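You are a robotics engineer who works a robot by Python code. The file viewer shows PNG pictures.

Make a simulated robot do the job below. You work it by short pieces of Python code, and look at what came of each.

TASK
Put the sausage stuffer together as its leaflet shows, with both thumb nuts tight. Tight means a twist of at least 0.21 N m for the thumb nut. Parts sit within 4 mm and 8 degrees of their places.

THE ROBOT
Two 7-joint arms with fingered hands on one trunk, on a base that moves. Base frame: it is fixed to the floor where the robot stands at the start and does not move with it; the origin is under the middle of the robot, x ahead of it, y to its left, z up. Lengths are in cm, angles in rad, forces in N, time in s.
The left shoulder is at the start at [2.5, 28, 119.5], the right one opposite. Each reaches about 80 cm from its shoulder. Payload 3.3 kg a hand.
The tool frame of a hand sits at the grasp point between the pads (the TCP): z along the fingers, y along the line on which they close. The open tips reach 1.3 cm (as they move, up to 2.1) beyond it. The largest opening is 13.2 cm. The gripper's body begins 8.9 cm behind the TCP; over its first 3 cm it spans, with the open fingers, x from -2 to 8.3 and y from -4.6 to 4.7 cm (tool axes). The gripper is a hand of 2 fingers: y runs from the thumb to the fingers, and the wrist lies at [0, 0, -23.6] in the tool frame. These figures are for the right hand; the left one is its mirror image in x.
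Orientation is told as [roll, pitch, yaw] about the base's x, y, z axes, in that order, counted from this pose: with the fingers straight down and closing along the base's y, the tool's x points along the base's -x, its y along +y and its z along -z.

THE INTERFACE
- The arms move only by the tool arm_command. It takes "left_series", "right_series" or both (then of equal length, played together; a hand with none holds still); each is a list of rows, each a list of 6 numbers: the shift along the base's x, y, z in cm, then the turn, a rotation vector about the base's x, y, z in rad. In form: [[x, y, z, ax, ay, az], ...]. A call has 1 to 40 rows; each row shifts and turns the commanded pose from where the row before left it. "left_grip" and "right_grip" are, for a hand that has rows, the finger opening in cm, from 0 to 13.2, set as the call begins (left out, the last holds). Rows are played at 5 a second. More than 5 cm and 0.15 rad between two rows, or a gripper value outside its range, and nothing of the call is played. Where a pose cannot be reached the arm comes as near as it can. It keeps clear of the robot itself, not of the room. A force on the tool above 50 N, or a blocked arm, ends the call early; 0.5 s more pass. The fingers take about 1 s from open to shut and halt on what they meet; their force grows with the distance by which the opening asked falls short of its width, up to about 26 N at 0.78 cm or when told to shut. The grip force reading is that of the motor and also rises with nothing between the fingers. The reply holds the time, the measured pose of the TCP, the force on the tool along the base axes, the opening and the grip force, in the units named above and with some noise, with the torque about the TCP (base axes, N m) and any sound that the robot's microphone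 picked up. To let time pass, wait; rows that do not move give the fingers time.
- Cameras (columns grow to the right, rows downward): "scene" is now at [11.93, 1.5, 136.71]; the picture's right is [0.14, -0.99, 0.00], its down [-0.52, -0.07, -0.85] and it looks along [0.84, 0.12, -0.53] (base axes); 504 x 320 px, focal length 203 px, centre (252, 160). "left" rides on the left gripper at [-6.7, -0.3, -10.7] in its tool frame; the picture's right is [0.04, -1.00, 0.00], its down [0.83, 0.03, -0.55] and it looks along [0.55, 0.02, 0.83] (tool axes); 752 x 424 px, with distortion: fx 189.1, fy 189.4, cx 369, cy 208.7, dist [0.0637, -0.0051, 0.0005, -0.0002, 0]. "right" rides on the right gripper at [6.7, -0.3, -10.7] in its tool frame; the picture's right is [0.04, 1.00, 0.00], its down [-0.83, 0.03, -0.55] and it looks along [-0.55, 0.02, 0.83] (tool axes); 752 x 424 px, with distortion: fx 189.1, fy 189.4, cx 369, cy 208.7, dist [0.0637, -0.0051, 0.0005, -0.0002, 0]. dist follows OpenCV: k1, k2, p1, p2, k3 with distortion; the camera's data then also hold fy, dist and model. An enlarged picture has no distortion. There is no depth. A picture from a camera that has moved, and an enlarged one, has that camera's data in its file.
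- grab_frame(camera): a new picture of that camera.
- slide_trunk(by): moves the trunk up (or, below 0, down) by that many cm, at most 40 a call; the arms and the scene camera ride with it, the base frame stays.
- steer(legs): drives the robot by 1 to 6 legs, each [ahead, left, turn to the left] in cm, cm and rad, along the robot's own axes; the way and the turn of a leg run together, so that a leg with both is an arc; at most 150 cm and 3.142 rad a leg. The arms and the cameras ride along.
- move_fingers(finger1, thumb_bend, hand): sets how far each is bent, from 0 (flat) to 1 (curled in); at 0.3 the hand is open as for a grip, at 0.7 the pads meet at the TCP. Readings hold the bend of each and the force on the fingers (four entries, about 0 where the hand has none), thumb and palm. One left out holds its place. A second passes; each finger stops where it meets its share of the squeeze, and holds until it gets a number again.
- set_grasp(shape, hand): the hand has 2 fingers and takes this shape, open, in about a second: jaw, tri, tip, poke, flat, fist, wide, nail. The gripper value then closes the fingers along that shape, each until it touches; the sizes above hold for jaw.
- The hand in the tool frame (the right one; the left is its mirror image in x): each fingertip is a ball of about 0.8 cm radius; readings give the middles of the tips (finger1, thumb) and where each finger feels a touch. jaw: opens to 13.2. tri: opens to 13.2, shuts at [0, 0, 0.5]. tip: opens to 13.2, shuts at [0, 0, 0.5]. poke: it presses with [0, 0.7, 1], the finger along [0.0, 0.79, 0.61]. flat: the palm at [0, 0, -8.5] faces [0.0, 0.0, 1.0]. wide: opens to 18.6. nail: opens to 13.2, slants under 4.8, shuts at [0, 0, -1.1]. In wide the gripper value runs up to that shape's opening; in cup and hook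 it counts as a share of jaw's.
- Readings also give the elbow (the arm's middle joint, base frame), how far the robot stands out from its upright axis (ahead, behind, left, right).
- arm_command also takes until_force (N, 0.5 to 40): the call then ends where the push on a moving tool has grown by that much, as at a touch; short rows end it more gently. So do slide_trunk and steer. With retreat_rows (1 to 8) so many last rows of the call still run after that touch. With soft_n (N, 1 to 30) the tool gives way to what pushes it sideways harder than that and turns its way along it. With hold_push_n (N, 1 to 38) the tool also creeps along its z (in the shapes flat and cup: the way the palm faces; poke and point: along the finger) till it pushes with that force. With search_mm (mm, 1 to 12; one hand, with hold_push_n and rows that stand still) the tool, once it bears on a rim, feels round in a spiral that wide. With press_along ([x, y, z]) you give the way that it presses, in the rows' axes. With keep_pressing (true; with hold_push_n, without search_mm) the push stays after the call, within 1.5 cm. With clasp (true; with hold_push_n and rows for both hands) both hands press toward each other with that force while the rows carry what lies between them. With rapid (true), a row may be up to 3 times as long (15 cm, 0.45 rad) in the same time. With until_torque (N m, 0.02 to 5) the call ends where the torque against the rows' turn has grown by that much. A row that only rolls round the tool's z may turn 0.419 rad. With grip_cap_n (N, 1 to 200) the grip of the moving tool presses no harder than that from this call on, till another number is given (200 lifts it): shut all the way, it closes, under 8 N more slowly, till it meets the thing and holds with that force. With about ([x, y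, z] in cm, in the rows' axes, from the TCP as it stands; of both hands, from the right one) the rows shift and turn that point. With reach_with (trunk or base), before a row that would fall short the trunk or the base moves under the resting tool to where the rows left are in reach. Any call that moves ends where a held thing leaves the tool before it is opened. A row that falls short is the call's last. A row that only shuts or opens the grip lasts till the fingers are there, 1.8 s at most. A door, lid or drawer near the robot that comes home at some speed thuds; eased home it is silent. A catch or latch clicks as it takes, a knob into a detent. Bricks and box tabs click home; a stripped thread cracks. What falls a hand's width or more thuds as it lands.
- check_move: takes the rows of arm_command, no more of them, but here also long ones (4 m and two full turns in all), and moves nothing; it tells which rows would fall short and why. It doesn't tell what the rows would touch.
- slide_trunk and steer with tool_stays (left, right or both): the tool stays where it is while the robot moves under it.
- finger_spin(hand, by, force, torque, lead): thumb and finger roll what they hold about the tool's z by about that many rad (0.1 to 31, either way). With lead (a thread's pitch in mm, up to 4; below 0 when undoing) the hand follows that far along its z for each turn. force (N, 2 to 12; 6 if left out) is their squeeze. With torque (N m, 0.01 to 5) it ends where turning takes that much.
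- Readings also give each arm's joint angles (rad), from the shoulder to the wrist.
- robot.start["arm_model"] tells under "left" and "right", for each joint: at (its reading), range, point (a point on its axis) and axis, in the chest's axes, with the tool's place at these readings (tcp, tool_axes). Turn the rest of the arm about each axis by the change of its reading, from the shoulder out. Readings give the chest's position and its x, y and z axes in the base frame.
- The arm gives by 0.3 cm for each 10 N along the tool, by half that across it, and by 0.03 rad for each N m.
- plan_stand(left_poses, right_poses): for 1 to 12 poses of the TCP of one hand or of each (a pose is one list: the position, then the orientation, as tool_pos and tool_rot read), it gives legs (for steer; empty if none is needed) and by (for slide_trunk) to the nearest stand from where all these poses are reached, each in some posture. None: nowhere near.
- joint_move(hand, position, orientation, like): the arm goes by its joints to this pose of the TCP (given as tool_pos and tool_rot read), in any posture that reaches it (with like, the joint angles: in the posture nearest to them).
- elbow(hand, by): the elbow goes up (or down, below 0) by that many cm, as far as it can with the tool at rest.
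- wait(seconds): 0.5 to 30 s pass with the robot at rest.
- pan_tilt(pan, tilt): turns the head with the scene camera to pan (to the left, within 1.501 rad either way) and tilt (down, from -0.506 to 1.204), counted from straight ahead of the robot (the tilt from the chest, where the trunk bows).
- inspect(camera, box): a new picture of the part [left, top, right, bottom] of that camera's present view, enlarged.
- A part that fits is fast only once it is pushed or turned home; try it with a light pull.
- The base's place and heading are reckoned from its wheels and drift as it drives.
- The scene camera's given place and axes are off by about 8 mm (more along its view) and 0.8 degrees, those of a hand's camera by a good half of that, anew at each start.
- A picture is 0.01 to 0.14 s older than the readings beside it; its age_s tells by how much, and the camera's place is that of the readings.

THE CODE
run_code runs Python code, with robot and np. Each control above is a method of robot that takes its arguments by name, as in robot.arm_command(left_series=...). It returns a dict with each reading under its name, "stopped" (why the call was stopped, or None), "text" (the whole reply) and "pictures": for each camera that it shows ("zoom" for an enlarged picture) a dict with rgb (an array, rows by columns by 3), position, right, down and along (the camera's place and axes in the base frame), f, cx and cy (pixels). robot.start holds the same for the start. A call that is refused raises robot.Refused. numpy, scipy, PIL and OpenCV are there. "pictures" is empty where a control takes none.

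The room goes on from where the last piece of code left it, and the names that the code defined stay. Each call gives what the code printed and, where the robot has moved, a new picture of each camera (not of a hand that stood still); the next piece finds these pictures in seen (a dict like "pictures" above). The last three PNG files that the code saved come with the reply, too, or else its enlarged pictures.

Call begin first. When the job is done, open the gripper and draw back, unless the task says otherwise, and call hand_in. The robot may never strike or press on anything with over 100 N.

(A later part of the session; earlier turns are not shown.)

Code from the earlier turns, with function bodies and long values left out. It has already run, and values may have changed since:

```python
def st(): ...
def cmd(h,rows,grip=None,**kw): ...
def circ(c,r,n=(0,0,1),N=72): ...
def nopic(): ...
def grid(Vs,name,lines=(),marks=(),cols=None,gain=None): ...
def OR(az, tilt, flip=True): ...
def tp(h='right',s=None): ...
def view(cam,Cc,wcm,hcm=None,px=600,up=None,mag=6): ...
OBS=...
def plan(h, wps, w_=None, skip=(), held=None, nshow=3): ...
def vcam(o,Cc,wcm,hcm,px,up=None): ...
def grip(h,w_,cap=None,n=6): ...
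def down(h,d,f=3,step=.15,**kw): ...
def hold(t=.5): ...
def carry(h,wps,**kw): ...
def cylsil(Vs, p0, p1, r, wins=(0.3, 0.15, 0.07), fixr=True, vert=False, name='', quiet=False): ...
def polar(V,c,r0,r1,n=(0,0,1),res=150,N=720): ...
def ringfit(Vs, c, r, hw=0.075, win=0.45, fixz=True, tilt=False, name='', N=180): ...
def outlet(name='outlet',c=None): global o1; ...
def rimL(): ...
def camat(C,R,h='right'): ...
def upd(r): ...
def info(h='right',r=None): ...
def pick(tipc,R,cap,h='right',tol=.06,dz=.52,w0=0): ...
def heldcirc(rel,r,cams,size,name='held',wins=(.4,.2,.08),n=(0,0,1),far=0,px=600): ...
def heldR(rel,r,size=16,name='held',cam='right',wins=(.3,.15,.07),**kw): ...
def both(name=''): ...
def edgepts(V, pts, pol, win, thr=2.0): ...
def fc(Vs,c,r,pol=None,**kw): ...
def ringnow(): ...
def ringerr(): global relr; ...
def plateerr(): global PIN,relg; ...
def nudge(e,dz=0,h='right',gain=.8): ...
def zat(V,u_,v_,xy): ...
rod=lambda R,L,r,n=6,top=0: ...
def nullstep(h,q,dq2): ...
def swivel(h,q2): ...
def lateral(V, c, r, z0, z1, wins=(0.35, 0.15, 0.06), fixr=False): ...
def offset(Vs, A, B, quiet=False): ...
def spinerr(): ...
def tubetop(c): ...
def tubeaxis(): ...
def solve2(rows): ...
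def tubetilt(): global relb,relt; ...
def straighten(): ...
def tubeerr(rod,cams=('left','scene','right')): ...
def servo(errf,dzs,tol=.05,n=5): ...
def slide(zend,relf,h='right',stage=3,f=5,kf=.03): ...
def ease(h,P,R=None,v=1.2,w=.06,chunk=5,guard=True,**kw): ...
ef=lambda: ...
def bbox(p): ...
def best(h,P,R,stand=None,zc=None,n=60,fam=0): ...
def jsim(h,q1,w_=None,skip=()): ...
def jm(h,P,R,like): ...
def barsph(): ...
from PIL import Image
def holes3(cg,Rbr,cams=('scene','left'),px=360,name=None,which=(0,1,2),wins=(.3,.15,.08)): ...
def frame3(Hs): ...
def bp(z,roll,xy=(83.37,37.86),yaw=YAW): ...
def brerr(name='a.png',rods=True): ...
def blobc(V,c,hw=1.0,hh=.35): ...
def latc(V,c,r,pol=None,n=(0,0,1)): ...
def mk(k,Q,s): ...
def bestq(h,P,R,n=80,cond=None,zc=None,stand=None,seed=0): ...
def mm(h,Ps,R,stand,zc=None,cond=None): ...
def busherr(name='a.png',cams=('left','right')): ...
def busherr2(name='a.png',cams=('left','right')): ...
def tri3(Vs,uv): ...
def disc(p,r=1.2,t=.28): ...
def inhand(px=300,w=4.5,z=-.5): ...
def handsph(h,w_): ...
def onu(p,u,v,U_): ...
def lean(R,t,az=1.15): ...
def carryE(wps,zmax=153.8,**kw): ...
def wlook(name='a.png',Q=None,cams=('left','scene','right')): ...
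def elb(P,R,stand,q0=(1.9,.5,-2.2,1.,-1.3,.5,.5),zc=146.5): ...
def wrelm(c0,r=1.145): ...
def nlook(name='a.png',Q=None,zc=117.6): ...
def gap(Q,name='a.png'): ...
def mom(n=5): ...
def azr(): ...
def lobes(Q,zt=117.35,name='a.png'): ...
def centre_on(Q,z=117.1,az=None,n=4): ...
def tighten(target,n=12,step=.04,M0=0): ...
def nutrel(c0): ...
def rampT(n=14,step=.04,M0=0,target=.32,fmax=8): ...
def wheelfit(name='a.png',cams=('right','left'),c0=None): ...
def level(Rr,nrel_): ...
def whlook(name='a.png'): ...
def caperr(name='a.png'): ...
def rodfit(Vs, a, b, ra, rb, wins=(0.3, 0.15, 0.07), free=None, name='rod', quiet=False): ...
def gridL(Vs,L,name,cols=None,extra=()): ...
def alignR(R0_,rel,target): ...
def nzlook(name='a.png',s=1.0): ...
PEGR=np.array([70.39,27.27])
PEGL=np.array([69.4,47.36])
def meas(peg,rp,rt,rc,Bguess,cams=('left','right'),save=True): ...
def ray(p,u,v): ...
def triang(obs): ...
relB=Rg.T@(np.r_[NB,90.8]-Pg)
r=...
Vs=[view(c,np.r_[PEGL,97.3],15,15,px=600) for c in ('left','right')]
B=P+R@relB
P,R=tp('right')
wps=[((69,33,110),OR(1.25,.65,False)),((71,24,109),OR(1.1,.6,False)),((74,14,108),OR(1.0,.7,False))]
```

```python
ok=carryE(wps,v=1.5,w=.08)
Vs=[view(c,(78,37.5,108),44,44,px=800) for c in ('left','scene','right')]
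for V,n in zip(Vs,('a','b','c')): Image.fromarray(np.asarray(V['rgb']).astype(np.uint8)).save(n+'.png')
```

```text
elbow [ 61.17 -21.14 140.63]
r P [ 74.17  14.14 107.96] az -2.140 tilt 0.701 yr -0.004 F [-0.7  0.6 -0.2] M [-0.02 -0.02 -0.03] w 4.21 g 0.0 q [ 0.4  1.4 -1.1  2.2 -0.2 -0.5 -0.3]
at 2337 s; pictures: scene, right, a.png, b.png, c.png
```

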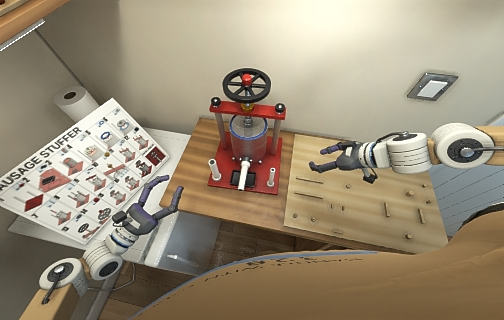

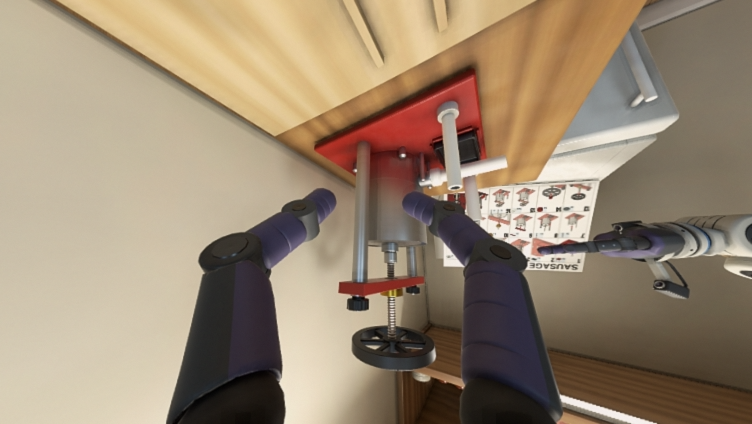

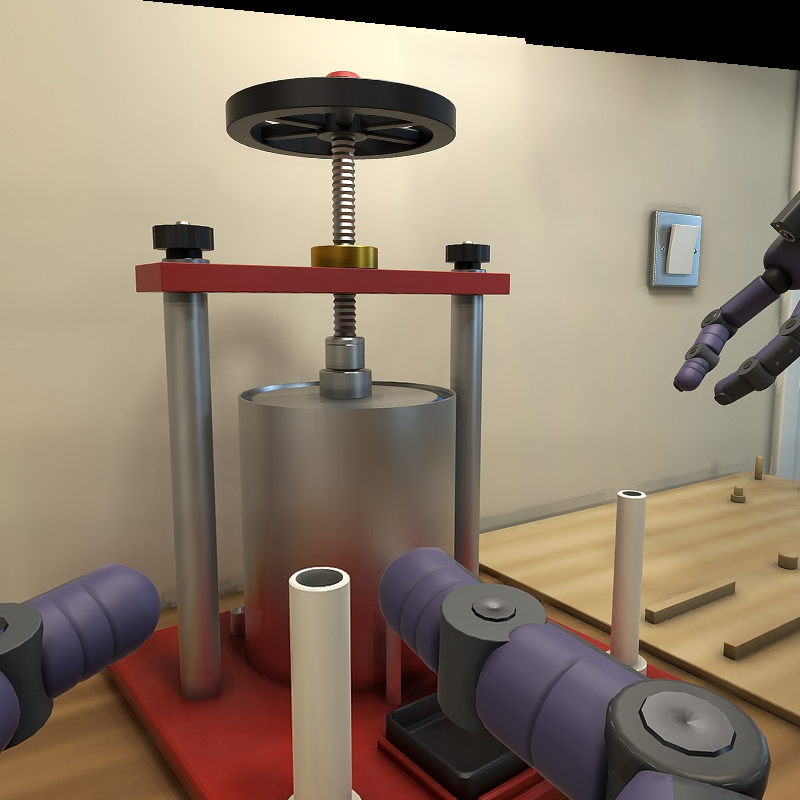

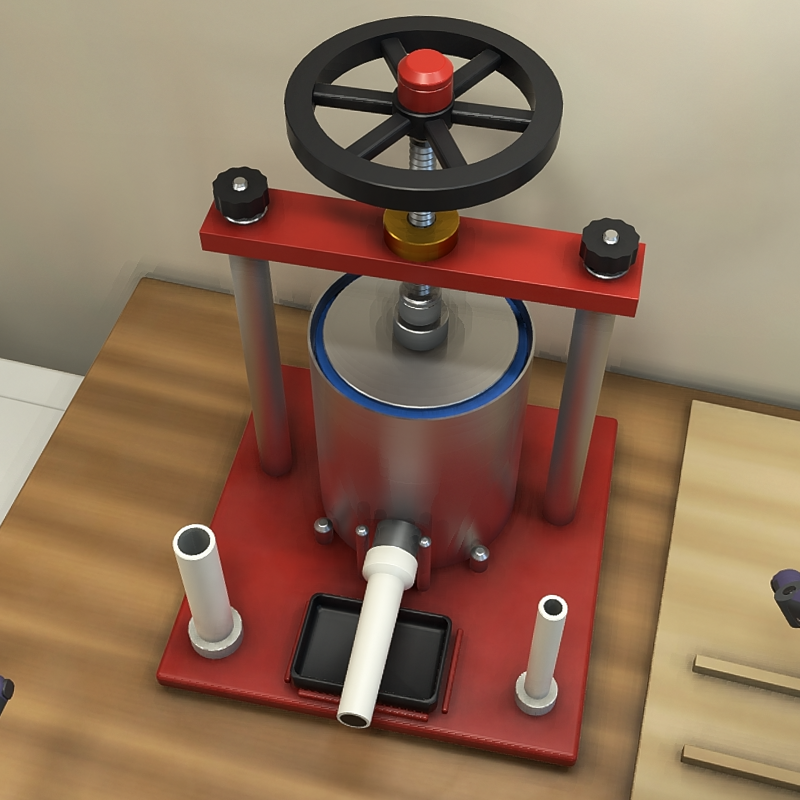

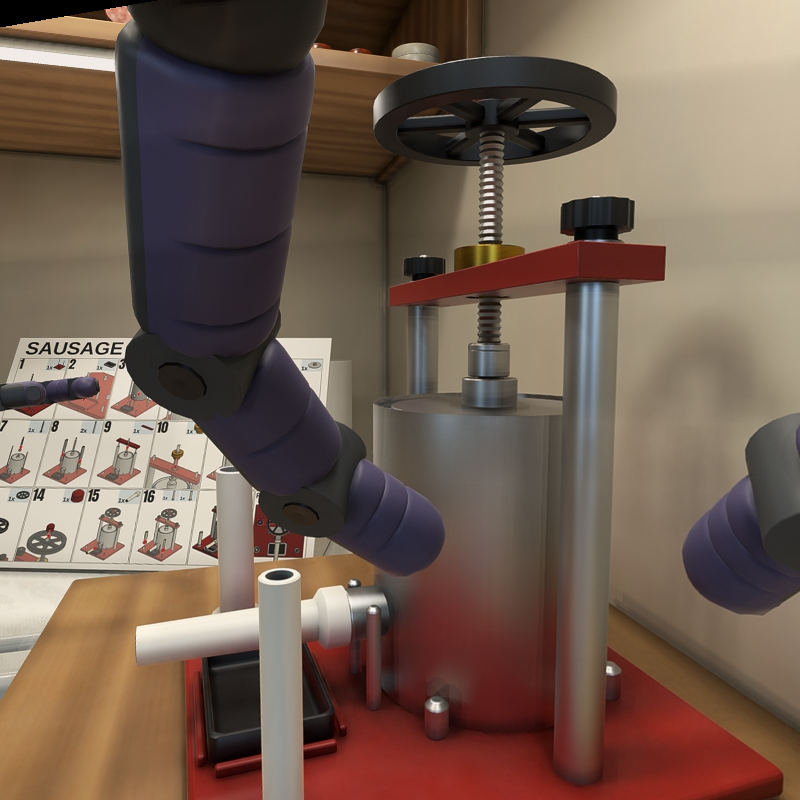

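```python
A=[view('left',(82.85,47.68,116),7,7,px=400),view('left',(83.45,37.8,115.5),8,8,px=400),view('right',(83.8,28.05,116),7,7,px=400),view('right',(83.4,37.8,109.5),8,8,px=400),
   view('scene',(83.5,37.75,124.5),9,9,px=400),view('scene',(75,37.2,96),9,9,px=400),view('scene',np.r_[PEGL,94],9,9,px=400),view('right',np.r_[PEGR,93.5],7,7,px=400)]
grid(A,'a.png',cols=4)
Vn=[view(c,(70,37,96.2),14,14,px=600) for c in ('scene','right')]
e1=np.array([np.cos(.055),np.sin(.055),0]);OC=np.array([74.84,37.19,96.23])
grid(Vn,'b.png',marks=[OC-e1*d for d in (0,3,6,9,10.5)])
Vb=view('scene',(78,-4,91),70,50,px=1000);grid([Vb],'c.png')
for c,r_,nm_,cams in ((PEGL,1.16,'big',('left','scene')),(PEGR,.76,'small',('right','scene','left'))):
    Vs=[view(k,np.r_[c,97.5],15,15,px=600) for k in cams];cylsil(Vs,(*c,93.8),(*c,102),r_,name=nm_)
```

```text
big        [69.48 47.09 93.8 ] [ 69.47  47.08 102.  ] r 1.160 med 0.007 n 51
small      [70.26 27.12 93.8 ] [ 70.29  27.28 102.  ] r 0.760 med 0.009 n 40
at 2337 s; pictures: a.png, b.png, c.png
```

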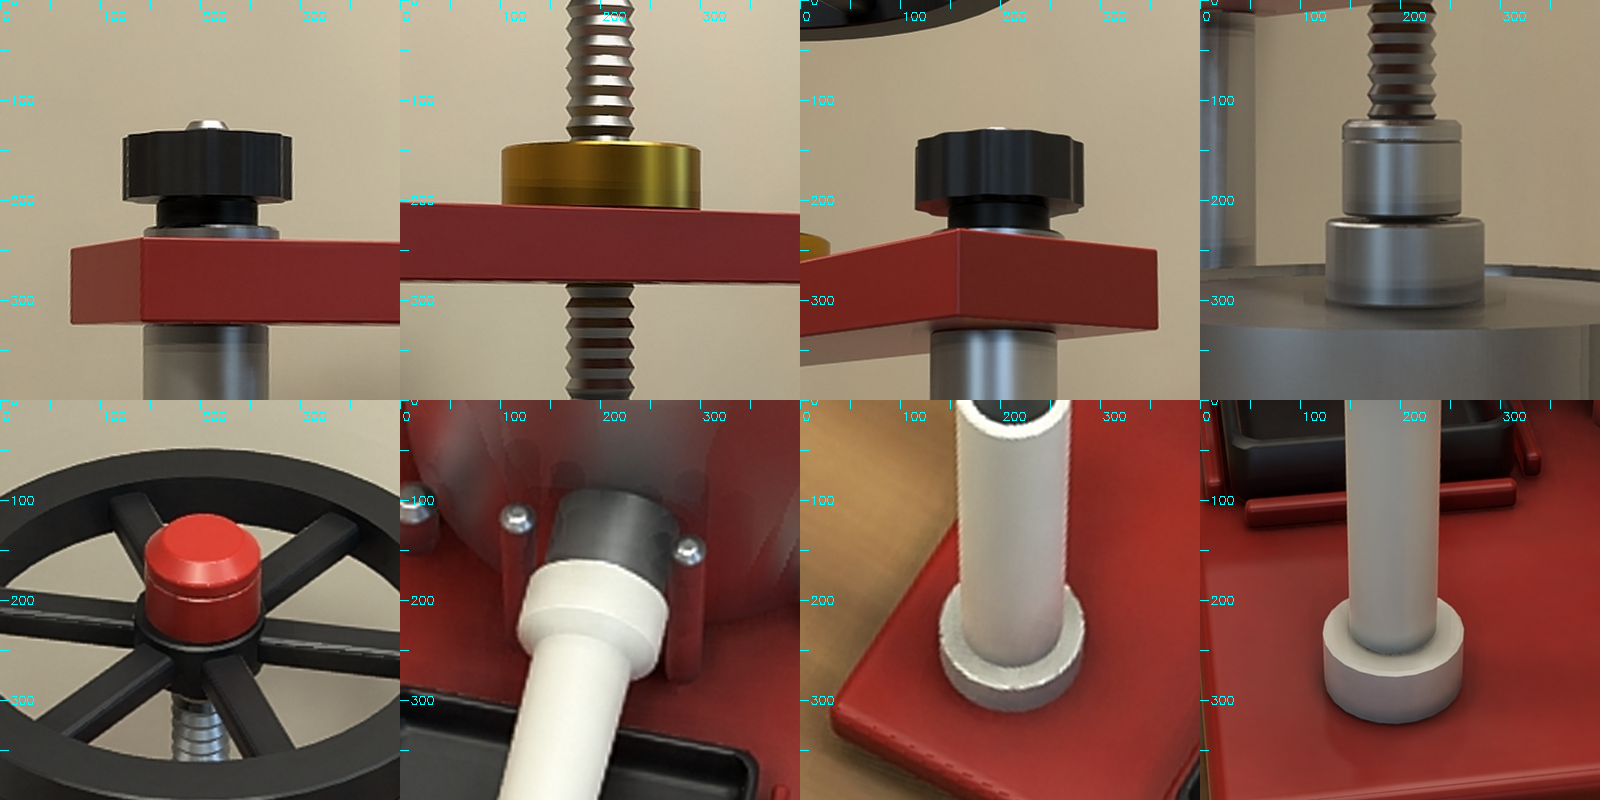

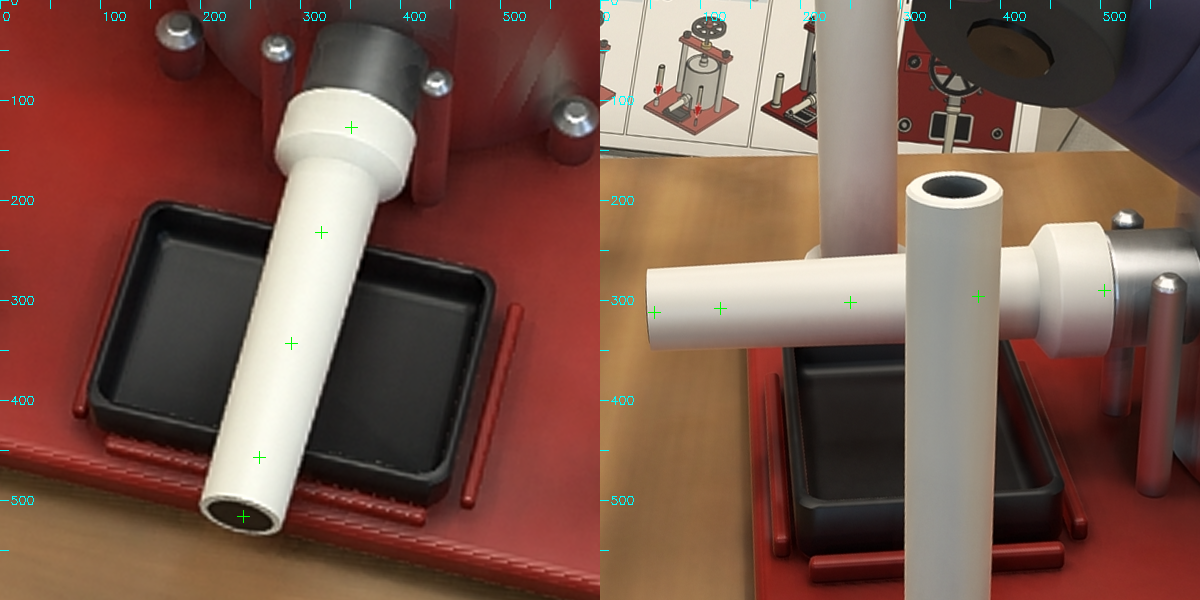

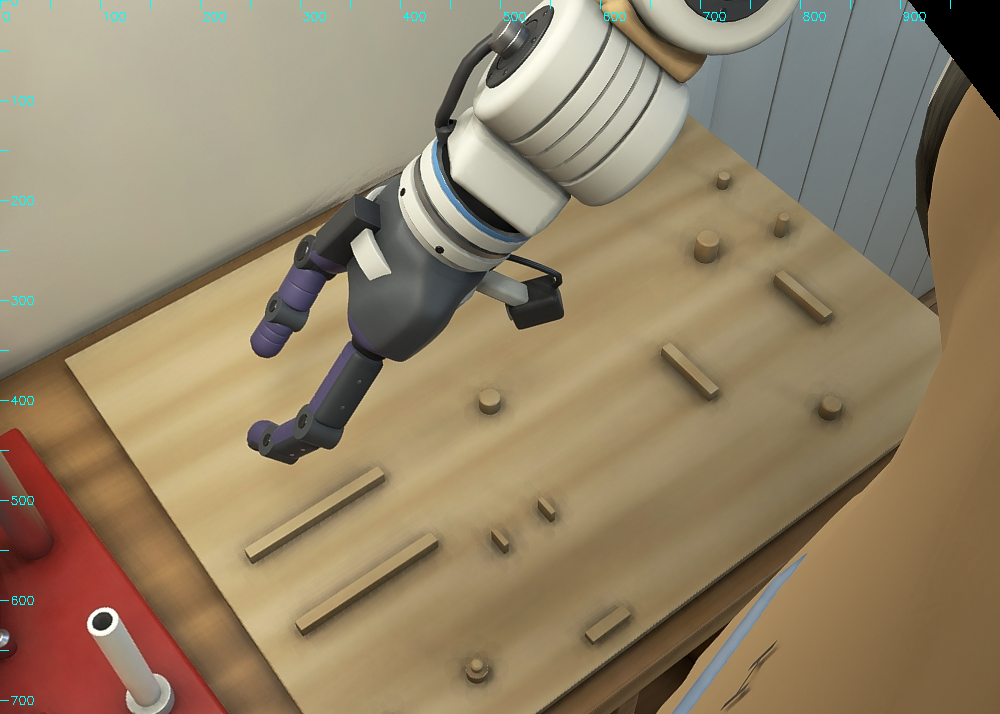

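```python
wr=[((79,2,108),OR(.4,.55,False))]
plan('right',wr,w_=9)
Pl,Rl=tp('left');wl=[(Pl+[-7,1,5],Rl)]
plan('left',wl,w_=8)
```

```text
-> [ 79.   2. 108.] margin 0.27 [ 0.3  1.6 -0.9  2.2 -0.5 -0.6  0.4] nozS-tip 10.5; shelf-elbow 14.2; bridge0-tip 14.7
  check: every row is in reach
 -> [ 50.65  55.33 112.66] margin 0.62 [-0.3  0.5 -0.1  1.6 -0.7  0.6  1.7] sideshelf-elbow 13.4; nozB-tip 14.0; table-j1 15.8
  check: every row is in reach
at 2337 s; pictures: scene
```

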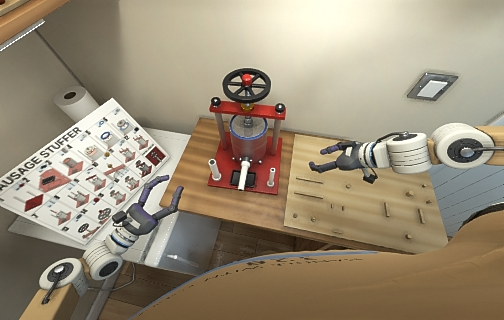

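```python
carryE(wr,v=1.5,w=.08);carry('left',wl,v=1.2)
grip('right',9,200,5);grip('left',8,200,5)
r=hold(5);info('right');info('left');print(r.get('right_touch'),r.get('left_touch'),r.get('sound'))
Vs=[view(c,(78,37.5,108),44,44,px=700) for c in ('scene','left')]
grid(Vs,'a.png');nopic()
```

```text
elbow [ 59.88 -22.64 144.57]
r P [ 79.08   2.01 108.14] az -2.741 tilt 0.544 yr -0.005 F [-0.4  0.8 -0.6] M [ 0.03 -0.02  0.  ] w 4.21 g 0.1 q [ 0.4  1.6 -1.1  2.2 -0.5 -0.6  0.4]
l P [ 50.69  55.5  112.64] az -0.453 tilt 1.701 yr -0.000 F [-1.1 -0.6  0.2] M [0.02 0.04 0.02] w 3.95 g 0.0 q [-0.3  0.3  0.1  1.6 -1.   0.5  1.6]
r P [ 79.05   2.01 108.13] az -2.741 tilt 0.544 yr -0.005 F [ 0.5 -0.7  0.9] M [ 0.04 -0.02 -0.01] w 8.89 g 0.1 q [ 0.4  1.6 -1.1  2.2 -0.5 -0.6  0.4]
l P [ 50.71  55.49 112.64] az -0.452 tilt 1.704 yr 0.000 F [-0.2  0.2 -0.5] M [-0.01 -0.02  0.  ] w 7.86 g 0.0 q [-0.3  0.3  0.1  1.6 -1.   0.5  1.6]
None None None
at 2354 s; pictures: scene, right, left, a.png, none.png
```

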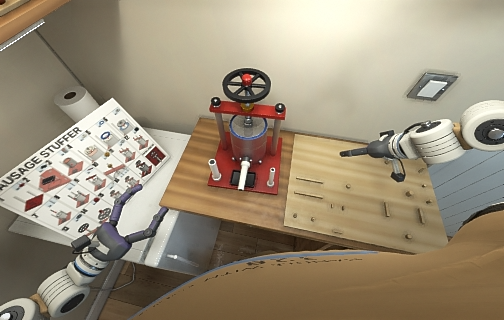

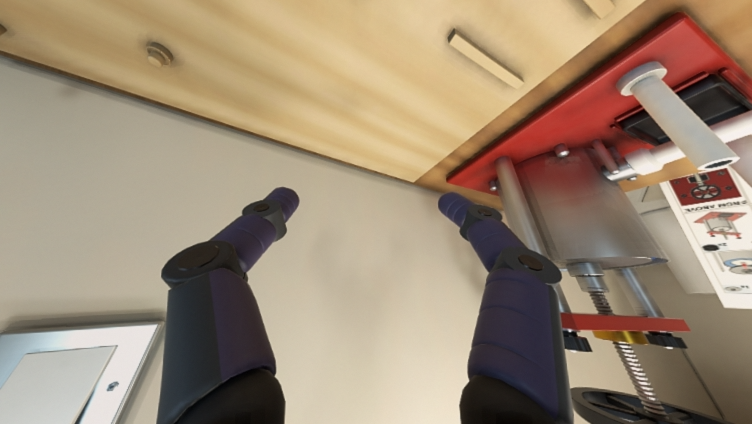

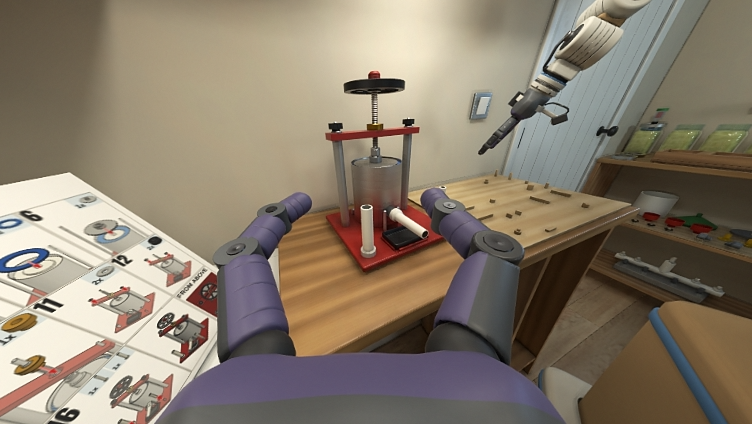

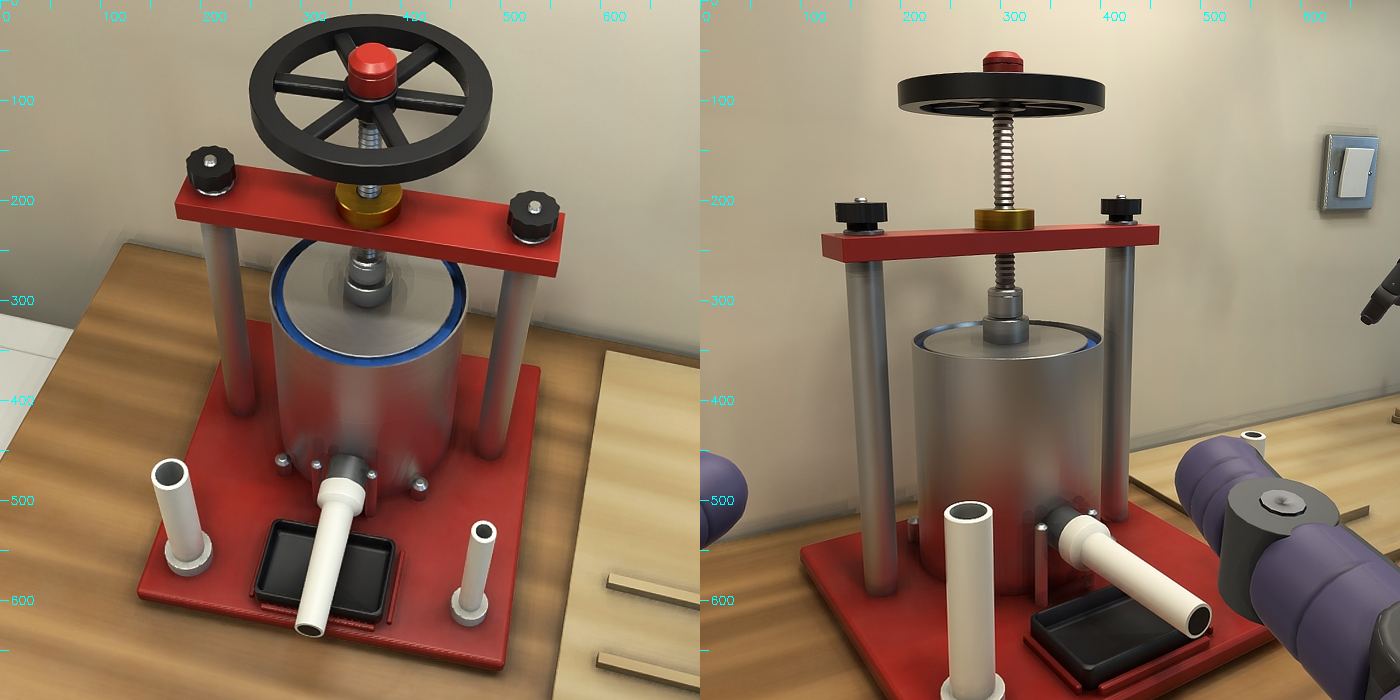

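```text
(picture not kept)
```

Request:
hand_in()

```text
Handed in.
```

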